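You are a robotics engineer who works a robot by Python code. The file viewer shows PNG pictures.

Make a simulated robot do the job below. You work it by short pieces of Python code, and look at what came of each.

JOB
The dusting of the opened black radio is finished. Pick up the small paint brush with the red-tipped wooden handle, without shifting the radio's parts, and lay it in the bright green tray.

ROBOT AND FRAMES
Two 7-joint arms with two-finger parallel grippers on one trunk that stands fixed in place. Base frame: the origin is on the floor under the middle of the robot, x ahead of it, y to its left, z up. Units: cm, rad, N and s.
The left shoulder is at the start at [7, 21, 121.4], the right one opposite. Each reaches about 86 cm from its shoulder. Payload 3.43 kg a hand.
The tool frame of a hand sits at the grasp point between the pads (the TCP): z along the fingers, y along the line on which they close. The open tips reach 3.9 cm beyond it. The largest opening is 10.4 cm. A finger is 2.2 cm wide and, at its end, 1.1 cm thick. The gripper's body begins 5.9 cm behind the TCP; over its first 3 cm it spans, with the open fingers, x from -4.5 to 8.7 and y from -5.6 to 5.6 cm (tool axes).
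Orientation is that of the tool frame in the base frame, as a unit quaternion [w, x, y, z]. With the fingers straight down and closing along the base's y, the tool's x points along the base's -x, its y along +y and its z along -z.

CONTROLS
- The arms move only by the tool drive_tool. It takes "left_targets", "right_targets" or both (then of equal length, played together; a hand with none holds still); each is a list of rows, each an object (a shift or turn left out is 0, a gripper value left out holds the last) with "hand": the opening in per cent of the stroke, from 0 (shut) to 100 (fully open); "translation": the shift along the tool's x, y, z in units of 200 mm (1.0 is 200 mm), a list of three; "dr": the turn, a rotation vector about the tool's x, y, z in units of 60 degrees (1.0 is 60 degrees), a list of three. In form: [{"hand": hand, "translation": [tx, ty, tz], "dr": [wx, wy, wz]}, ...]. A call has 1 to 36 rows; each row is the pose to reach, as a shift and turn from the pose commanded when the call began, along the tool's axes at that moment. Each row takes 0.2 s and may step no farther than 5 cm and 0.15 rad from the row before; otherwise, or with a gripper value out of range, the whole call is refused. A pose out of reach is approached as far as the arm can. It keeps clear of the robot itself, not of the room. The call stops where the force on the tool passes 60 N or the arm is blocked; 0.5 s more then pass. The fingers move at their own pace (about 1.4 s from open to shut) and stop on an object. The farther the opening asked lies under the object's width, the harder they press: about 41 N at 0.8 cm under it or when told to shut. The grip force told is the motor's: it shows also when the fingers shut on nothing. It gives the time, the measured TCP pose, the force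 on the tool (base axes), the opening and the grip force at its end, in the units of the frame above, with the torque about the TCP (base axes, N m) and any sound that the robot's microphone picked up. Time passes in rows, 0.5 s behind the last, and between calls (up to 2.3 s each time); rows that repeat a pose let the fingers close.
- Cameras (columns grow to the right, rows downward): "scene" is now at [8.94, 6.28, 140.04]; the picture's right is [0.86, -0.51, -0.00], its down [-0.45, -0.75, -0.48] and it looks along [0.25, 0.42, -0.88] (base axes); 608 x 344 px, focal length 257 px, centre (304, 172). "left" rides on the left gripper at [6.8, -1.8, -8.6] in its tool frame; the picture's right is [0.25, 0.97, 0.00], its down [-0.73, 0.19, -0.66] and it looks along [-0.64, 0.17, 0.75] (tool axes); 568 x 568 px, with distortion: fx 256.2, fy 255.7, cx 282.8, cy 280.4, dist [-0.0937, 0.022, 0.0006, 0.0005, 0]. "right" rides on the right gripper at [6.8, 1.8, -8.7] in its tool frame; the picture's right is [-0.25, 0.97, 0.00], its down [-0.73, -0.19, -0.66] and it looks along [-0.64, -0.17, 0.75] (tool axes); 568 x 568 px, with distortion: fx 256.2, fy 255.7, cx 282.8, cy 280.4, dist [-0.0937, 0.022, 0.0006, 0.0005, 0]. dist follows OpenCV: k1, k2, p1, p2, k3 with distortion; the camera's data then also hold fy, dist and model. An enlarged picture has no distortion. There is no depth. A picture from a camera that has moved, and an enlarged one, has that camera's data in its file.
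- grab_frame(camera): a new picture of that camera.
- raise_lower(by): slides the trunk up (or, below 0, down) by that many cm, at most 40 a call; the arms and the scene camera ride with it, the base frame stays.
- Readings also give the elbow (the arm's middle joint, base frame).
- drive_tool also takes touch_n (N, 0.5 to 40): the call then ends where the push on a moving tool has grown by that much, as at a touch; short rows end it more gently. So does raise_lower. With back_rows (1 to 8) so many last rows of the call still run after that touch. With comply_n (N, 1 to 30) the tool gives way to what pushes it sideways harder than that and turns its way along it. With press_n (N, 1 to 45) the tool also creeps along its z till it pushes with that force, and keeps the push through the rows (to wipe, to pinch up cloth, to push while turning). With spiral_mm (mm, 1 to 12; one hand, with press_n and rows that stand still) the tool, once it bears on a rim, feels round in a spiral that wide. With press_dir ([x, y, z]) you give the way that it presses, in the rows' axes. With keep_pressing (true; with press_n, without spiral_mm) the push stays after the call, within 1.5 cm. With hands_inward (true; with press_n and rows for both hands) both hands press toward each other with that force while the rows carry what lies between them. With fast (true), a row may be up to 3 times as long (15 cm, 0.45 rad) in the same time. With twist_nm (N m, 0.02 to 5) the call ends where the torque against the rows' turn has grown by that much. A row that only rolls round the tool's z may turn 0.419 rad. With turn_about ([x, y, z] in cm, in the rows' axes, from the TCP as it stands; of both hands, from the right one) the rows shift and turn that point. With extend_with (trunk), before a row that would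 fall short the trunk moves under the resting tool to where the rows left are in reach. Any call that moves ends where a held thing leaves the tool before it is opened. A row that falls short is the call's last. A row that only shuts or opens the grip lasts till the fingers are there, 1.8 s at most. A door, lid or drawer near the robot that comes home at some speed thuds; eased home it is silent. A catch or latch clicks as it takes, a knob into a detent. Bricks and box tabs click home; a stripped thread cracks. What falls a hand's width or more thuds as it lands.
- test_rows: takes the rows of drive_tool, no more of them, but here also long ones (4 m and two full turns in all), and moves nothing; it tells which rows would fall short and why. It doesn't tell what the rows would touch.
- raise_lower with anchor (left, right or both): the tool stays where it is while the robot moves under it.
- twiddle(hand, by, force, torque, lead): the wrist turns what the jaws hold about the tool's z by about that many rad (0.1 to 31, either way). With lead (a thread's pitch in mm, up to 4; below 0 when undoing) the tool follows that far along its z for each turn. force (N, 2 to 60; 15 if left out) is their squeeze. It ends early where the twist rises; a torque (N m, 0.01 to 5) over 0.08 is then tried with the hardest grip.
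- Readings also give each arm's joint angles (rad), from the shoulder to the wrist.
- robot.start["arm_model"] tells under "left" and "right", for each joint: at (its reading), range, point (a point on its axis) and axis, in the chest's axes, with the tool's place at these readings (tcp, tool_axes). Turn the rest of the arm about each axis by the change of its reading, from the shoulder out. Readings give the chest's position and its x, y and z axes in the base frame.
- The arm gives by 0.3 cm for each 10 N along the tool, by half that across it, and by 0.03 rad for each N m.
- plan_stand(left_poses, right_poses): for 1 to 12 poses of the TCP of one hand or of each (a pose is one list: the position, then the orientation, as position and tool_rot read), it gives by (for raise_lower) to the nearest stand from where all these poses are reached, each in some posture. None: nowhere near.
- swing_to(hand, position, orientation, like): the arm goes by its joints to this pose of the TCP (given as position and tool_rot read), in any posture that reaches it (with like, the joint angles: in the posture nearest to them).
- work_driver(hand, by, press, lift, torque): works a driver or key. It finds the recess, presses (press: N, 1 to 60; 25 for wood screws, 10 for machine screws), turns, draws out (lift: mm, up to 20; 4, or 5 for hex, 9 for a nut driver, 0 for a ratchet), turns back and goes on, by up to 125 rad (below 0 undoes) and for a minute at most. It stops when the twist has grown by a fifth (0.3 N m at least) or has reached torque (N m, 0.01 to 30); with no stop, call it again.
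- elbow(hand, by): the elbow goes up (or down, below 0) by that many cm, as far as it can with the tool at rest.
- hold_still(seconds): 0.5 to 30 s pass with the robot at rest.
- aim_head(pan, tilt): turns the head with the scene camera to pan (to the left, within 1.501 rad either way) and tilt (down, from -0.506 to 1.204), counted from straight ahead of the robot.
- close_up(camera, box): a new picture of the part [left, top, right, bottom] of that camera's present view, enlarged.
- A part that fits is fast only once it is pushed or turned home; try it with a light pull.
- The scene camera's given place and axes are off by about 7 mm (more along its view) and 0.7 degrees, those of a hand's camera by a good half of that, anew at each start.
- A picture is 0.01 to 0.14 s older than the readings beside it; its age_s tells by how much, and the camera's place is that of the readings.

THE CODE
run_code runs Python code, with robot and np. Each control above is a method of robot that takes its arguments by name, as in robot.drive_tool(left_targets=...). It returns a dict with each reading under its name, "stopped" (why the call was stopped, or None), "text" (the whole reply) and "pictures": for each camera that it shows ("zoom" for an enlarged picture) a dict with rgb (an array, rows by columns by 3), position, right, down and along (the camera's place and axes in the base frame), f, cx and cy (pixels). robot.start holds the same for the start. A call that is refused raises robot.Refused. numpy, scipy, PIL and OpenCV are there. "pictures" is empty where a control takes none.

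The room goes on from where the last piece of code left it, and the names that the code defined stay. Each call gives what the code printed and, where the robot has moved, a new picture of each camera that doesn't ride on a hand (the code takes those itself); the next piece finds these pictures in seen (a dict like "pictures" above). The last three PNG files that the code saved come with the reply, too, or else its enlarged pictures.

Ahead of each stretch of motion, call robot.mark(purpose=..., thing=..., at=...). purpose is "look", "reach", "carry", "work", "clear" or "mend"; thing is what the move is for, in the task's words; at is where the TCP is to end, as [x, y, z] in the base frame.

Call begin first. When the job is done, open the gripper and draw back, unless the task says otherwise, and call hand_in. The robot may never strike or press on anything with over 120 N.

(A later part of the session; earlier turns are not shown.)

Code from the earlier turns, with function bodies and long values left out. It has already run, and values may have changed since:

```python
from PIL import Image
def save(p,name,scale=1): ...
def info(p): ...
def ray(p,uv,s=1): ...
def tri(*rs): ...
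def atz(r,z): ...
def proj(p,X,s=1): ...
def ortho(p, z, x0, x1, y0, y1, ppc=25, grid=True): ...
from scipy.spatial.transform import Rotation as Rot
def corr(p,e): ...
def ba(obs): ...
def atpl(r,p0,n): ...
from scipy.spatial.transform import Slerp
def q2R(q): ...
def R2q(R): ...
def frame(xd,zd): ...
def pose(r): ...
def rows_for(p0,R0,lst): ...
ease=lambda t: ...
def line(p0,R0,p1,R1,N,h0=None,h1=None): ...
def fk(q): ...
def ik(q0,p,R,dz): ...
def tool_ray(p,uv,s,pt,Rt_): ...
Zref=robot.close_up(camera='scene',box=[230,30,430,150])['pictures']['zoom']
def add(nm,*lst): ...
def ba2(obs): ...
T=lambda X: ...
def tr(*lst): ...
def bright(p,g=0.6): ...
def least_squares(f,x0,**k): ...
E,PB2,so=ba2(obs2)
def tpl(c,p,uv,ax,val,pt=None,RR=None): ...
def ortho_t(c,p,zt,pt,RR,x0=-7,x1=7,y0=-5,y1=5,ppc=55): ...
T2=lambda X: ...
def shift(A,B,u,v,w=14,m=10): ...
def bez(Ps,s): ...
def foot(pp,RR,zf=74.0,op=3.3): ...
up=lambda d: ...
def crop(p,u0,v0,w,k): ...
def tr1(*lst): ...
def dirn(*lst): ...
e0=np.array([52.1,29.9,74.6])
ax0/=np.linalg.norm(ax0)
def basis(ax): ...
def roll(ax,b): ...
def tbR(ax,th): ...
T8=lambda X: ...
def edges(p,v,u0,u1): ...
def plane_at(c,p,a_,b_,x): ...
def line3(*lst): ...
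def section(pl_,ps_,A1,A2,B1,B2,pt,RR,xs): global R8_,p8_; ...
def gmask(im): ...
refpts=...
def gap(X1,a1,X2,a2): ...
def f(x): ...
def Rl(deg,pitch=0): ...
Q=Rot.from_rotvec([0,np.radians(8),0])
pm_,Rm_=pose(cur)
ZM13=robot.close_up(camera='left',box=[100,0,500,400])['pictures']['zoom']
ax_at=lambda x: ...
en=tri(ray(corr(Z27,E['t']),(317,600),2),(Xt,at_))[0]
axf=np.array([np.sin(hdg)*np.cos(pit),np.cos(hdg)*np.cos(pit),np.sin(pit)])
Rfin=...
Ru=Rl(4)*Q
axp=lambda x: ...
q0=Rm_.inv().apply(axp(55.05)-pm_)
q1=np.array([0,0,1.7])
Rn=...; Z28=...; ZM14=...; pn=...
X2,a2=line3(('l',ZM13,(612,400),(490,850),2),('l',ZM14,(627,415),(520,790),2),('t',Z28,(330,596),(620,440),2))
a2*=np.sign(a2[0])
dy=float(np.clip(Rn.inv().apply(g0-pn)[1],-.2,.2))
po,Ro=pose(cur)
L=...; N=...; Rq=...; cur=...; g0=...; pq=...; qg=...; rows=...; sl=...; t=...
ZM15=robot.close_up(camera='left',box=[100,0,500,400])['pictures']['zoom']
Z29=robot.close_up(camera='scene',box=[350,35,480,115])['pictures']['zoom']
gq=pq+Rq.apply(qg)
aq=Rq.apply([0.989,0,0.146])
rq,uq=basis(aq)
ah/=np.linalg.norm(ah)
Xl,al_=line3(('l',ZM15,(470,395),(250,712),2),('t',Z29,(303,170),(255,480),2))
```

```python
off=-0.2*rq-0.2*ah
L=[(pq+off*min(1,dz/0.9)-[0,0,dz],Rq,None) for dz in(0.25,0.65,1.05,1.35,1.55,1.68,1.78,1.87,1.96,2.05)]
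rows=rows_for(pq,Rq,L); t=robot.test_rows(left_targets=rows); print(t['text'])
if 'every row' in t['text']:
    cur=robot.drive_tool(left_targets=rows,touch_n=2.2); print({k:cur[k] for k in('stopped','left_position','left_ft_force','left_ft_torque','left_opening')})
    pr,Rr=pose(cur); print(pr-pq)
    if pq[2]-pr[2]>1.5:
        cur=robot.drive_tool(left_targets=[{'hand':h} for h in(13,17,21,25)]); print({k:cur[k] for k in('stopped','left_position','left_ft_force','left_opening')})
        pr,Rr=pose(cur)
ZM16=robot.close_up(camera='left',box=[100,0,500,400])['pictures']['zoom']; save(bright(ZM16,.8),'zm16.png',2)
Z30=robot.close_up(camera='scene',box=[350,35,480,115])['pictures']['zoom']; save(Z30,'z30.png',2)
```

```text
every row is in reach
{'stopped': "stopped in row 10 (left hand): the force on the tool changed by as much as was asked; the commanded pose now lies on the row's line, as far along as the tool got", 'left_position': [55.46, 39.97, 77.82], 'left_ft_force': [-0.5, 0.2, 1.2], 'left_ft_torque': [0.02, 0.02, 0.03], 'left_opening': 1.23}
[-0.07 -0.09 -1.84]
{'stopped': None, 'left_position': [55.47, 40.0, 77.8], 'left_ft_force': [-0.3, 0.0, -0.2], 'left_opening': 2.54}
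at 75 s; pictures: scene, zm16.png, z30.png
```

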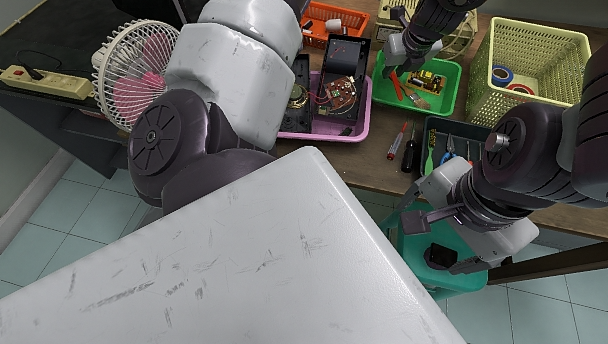

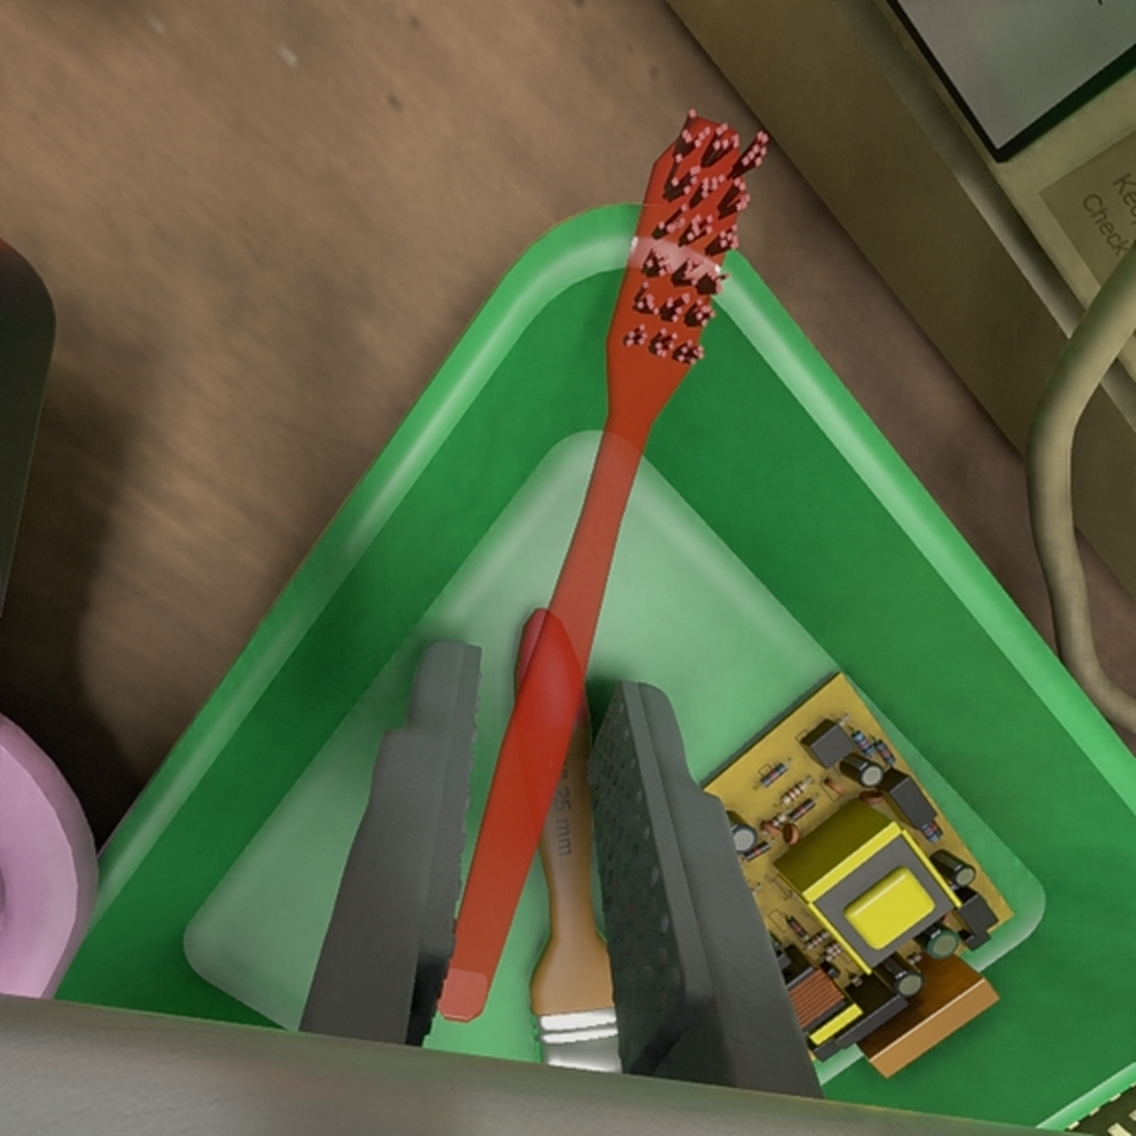

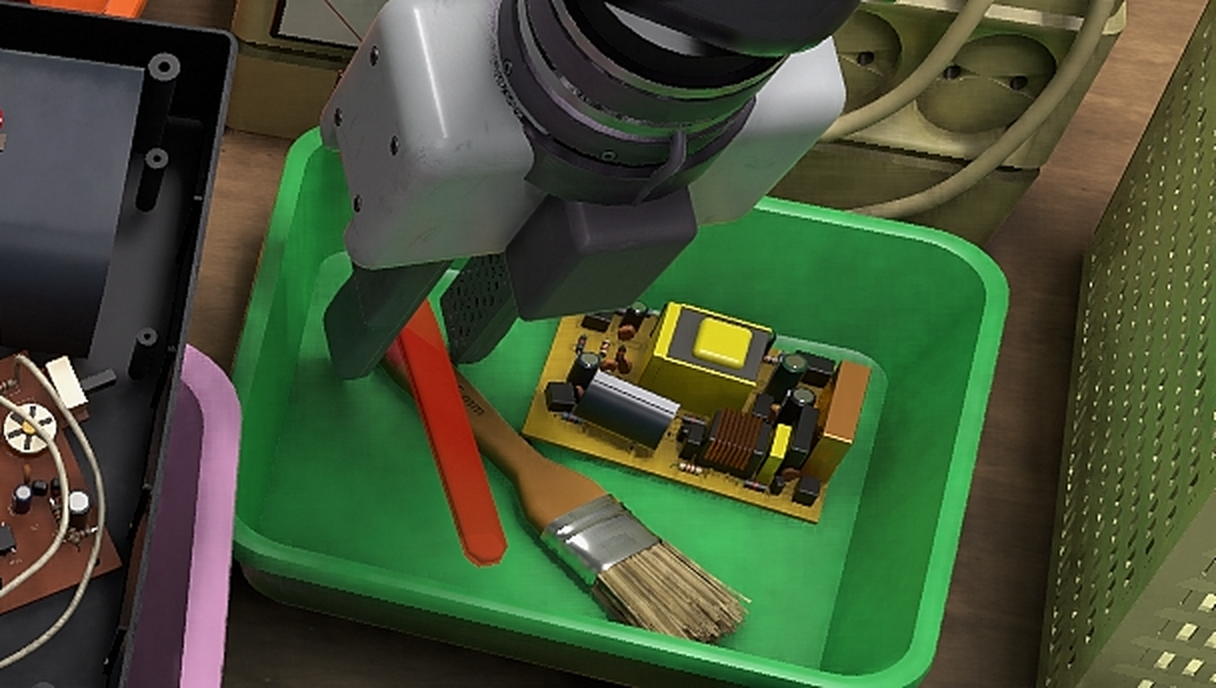

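```python
pend=np.array([51.5,34.0,95.0]); robot.mark(purpose='clear',thing='green tray',at=pend.tolist())
N=12; L=[]
for i in range(1,N+1):
    s=ease(i/N); L.append((bez([pr,pr+Rr.apply([0,0,-10]),pend],s),Rr,25 if i<5 else min(100,25+11*(i-4))))
rows=rows_for(pr,Rr,L); t=robot.test_rows(left_targets=rows); print(t['text'])
if 'every row' in t['text']:
    cur=robot.drive_tool(left_targets=rows); print({k:cur[k] for k in('stopped','left_position','left_ft_force','left_opening')})
ZE2=robot.close_up(camera='left',box=[120,30,480,390])['pictures']['zoom']; save(ZE2,'ze2.png',2)
Z31=robot.close_up(camera='scene',box=[350,35,480,115])['pictures']['zoom']; save(Z31,'z31.png',2)
print('toothbrush end since release',shift(Z30,Z31,243,275),'board',shift(Z30,Z31,400,245))
Z32=robot.close_up(camera='scene',box=[230,30,430,150])['pictures']['zoom']
for nm,(u,v) in refpts.items(): print(nm,shift(Zref,Z32,u,v))
Image.fromarray(np.vstack([Zref['rgb'],Z32['rgb']]).astype(np.uint8)).resize((1216,1376),Image.LANCZOS).save('cmp.png')
gr=pr+Rr.apply(qg); print('toothbrush middle moved',np.linalg.norm(gr-(e0+8.3*ax0)),'turned',np.degrees((tbR(ax0,14).inv()*tbR(aq,-2)).magnitude()))
```

```text
left hand would fall short: row 11, 12 (row 11: joint 2, 5 at its end (1 is at the shoulder); short by 1.0 cm and 0.0 rad; another posture of the arm reaches the last pose; with extend_with the robot looks for a place from which the rows are in reach)
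toothbrush end since release (0.0, 0.0, 1.0) board (0.0, 0.0, 1.0)
shell post (-3.25, -0.75, 0.93)
shell hole (-3.25, -1.0, 0.86)
board (-2.25, -1.0, 0.95)
case post (-3.0, -2.0, 0.99)
case post2 (-2.5, -1.25, 0.92)
tub (-2.75, -1.25, 0.99)
tester (-0.5, -1.25, 0.93)
driver (-0.5, -1.0, 0.95)
dark tray (-2.5, 1.5, 0.95)
toothbrush middle moved 3.24075297739903 turned 19.22427106052551
at 75 s; pictures: scene, ze2.png, z31.png, cmp.png
```

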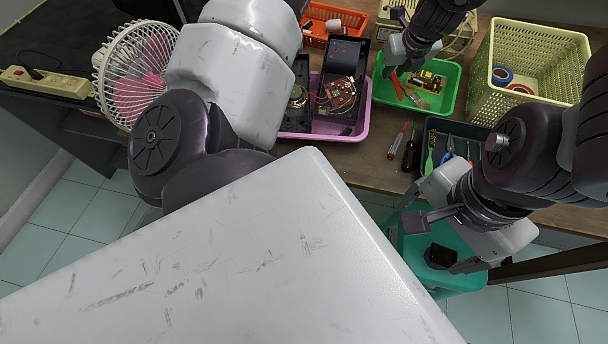

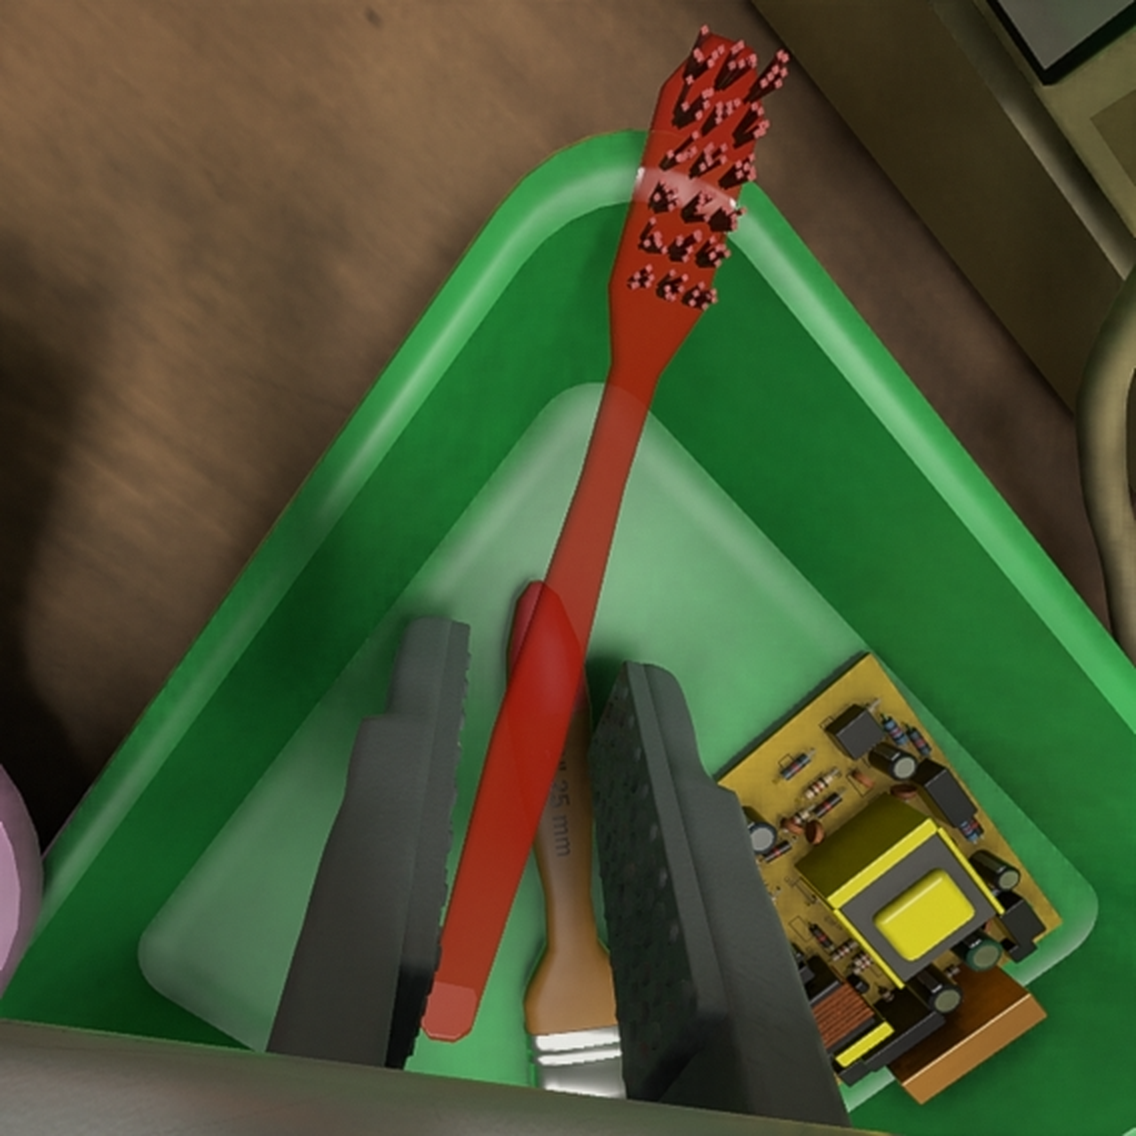

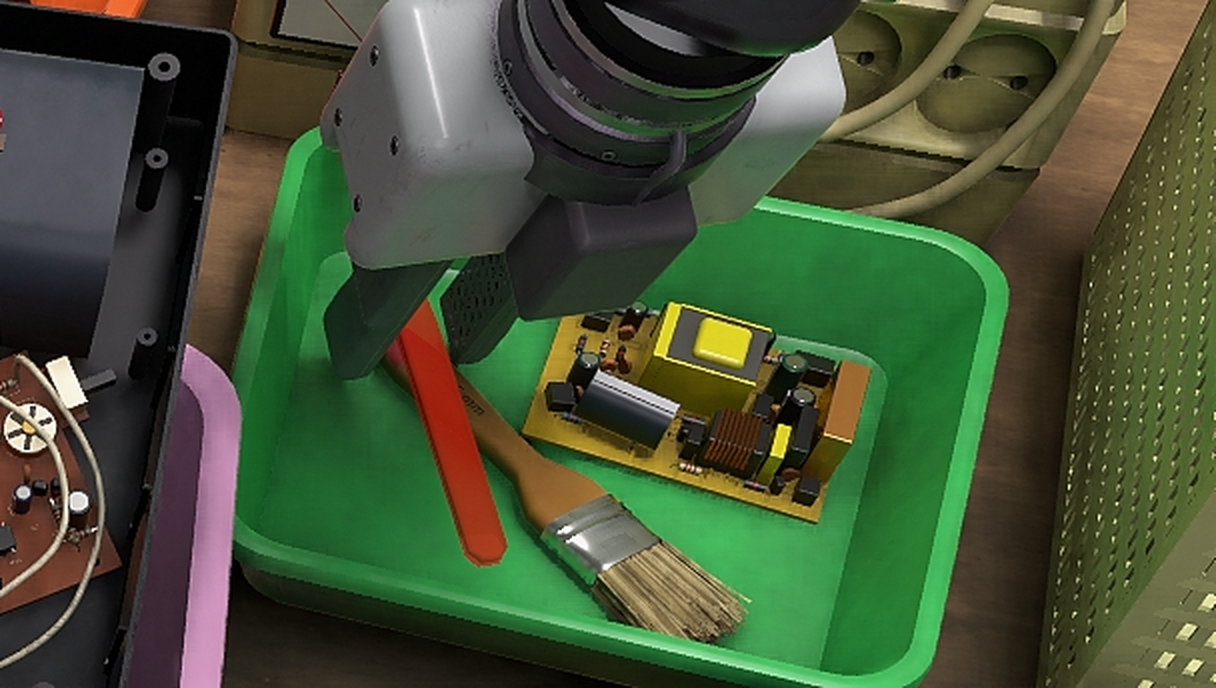

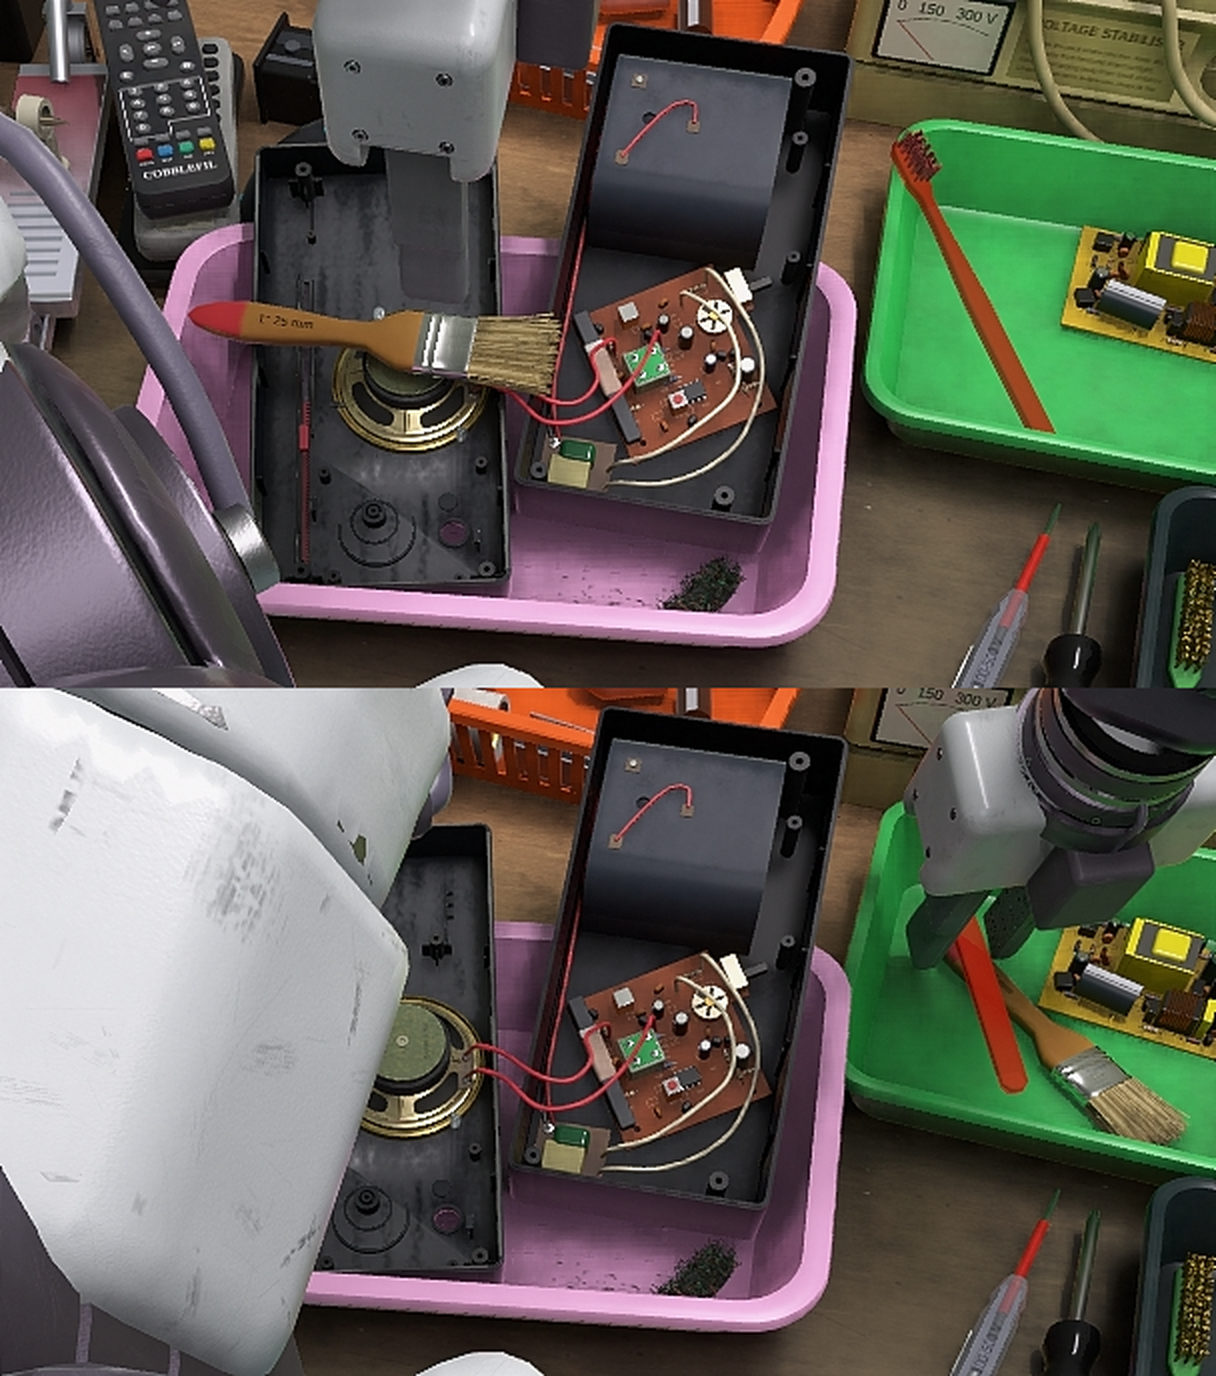

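```python
pend=np.array([50.5,35.5,95.0]); robot.mark(purpose='clear',thing='green tray',at=pend.tolist())
Rend=frame(ah,np.array([0,0,-1])+0.1*ah); sl=Slerp([0,1],Rot.concatenate([Rr,Rend])); N=12; L=[]
for i in range(1,N+1):
    s=ease(i/N); L.append((bez([pr,pr+Rr.apply([0,0,-10]),pend],s),sl(np.clip((s-0.15)/0.85,0,1)),25 if i<5 else min(100,25+11*(i-4))))
rows=rows_for(pr,Rr,L); t=robot.test_rows(left_targets=rows); print(t['text'])
if 'every row' in t['text']:
    cur=robot.drive_tool(left_targets=rows); print({k:cur[k] for k in('stopped','left_position','left_ft_force','left_opening')})
    ZE2=robot.close_up(camera='left',box=[120,0,480,360])['pictures']['zoom']; save(ZE2,'ze2.png',2)
    Z31=robot.close_up(camera='scene',box=[350,35,480,115])['pictures']['zoom']; save(Z31,'z31.png',2)
    print('toothbrush end since release',shift(Z30,Z31,243,275),'board',shift(Z30,Z31,400,245))
    Z32=robot.close_up(camera='scene',box=[230,30,430,150])['pictures']['zoom']
    for nm,(u,v) in refpts.items(): print(nm,shift(Zref,Z32,u,v))
    Image.fromarray(np.vstack([Zref['rgb'],Z32['rgb']]).astype(np.uint8)).resize((1216,1376),Image.LANCZOS).save('cmp.png')
```

```text
every row is in reach
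{'stopped': None, 'left_position': [50.45, 35.38, 95.06], 'left_ft_force': [-0.6, 0.3, -0.8], 'left_opening': 10.39}
toothbrush end since release (0.0, 0.75, 0.94) board (-0.25, 0.75, 0.98)
shell post (-3.0, -0.25, 0.94)
shell hole (-3.0, -0.25, 0.87)
board (-2.25, -0.5, 0.94)
case post (-3.0, -1.25, 0.98)
case post2 (-2.5, -0.75, 0.91)
tub (-2.75, -1.0, 0.99)
tester (-0.75, -0.5, 0.96)
driver (-0.75, -0.5, 0.96)
dark tray (-2.75, 2.0, 0.95)
at 78 s; pictures: scene, ze2.png, z31.png, cmp.png
```

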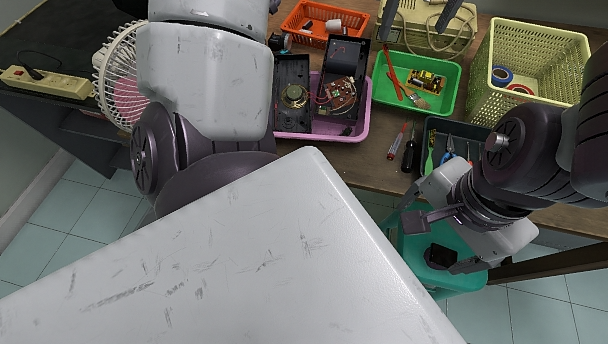

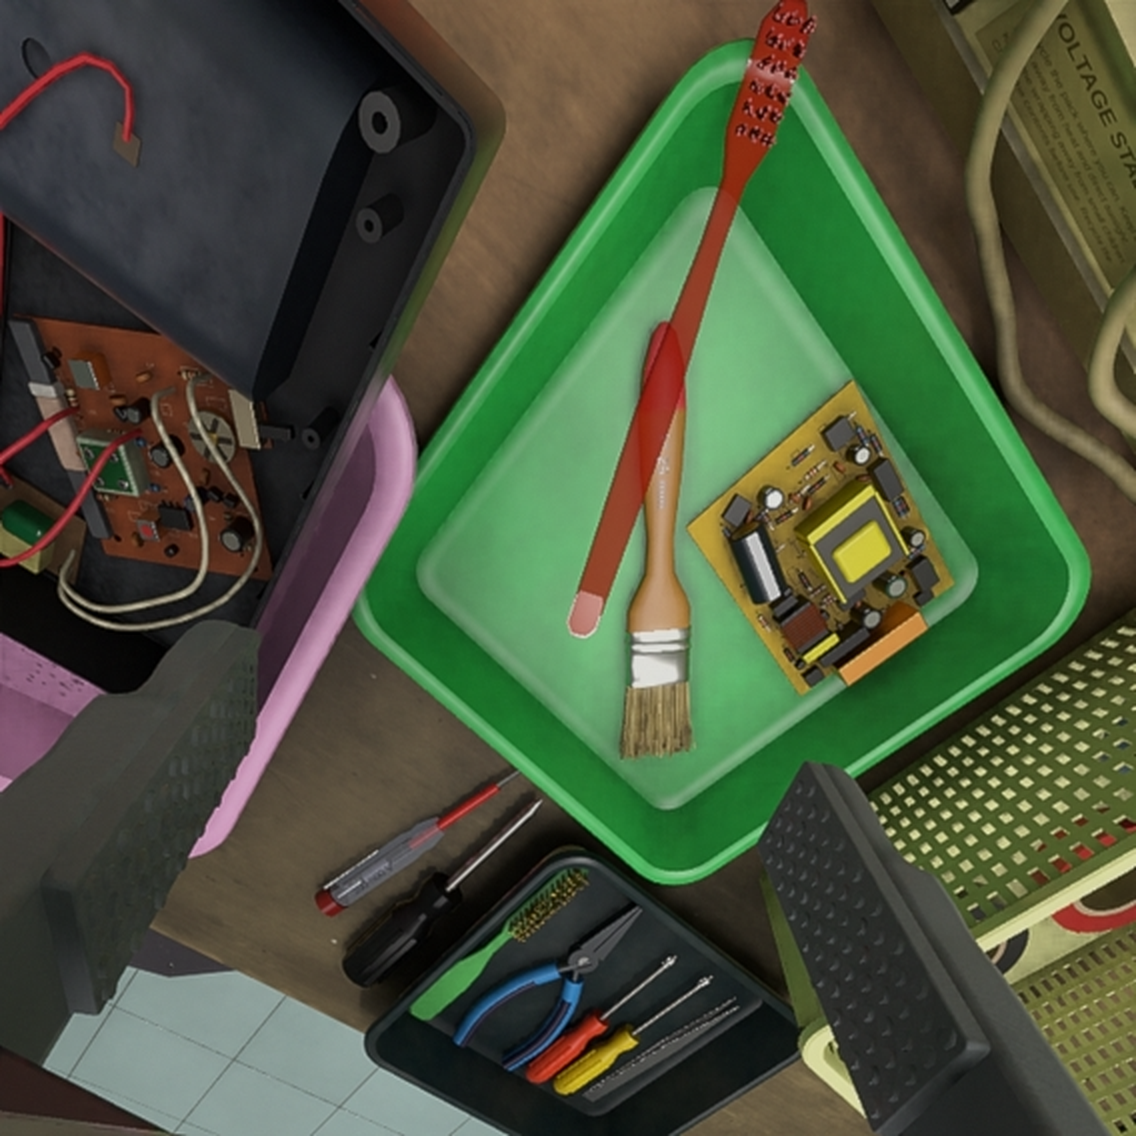

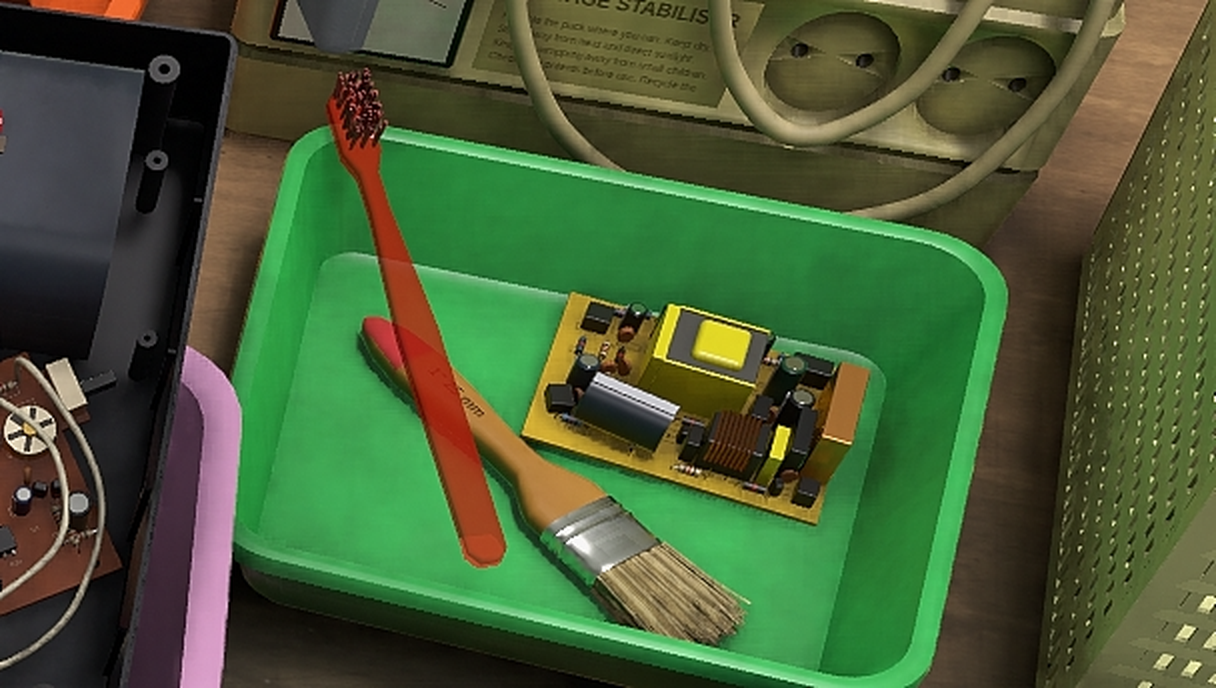

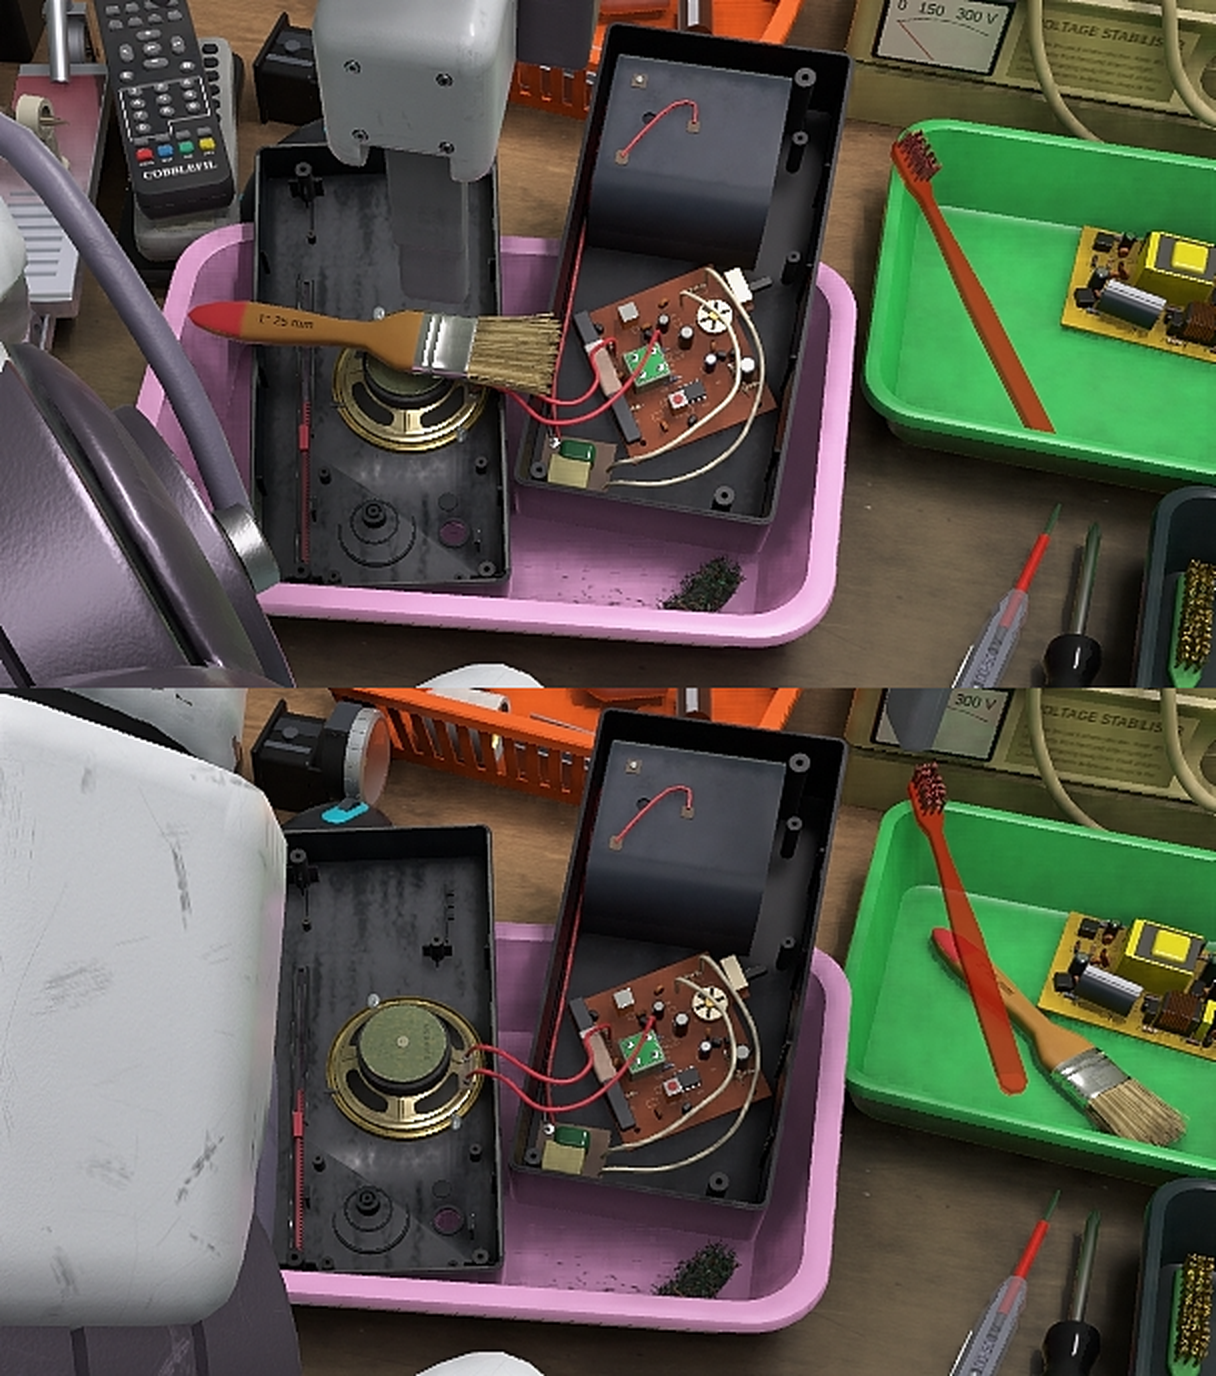

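Request:
hand_in()

```text
Handed in.
```

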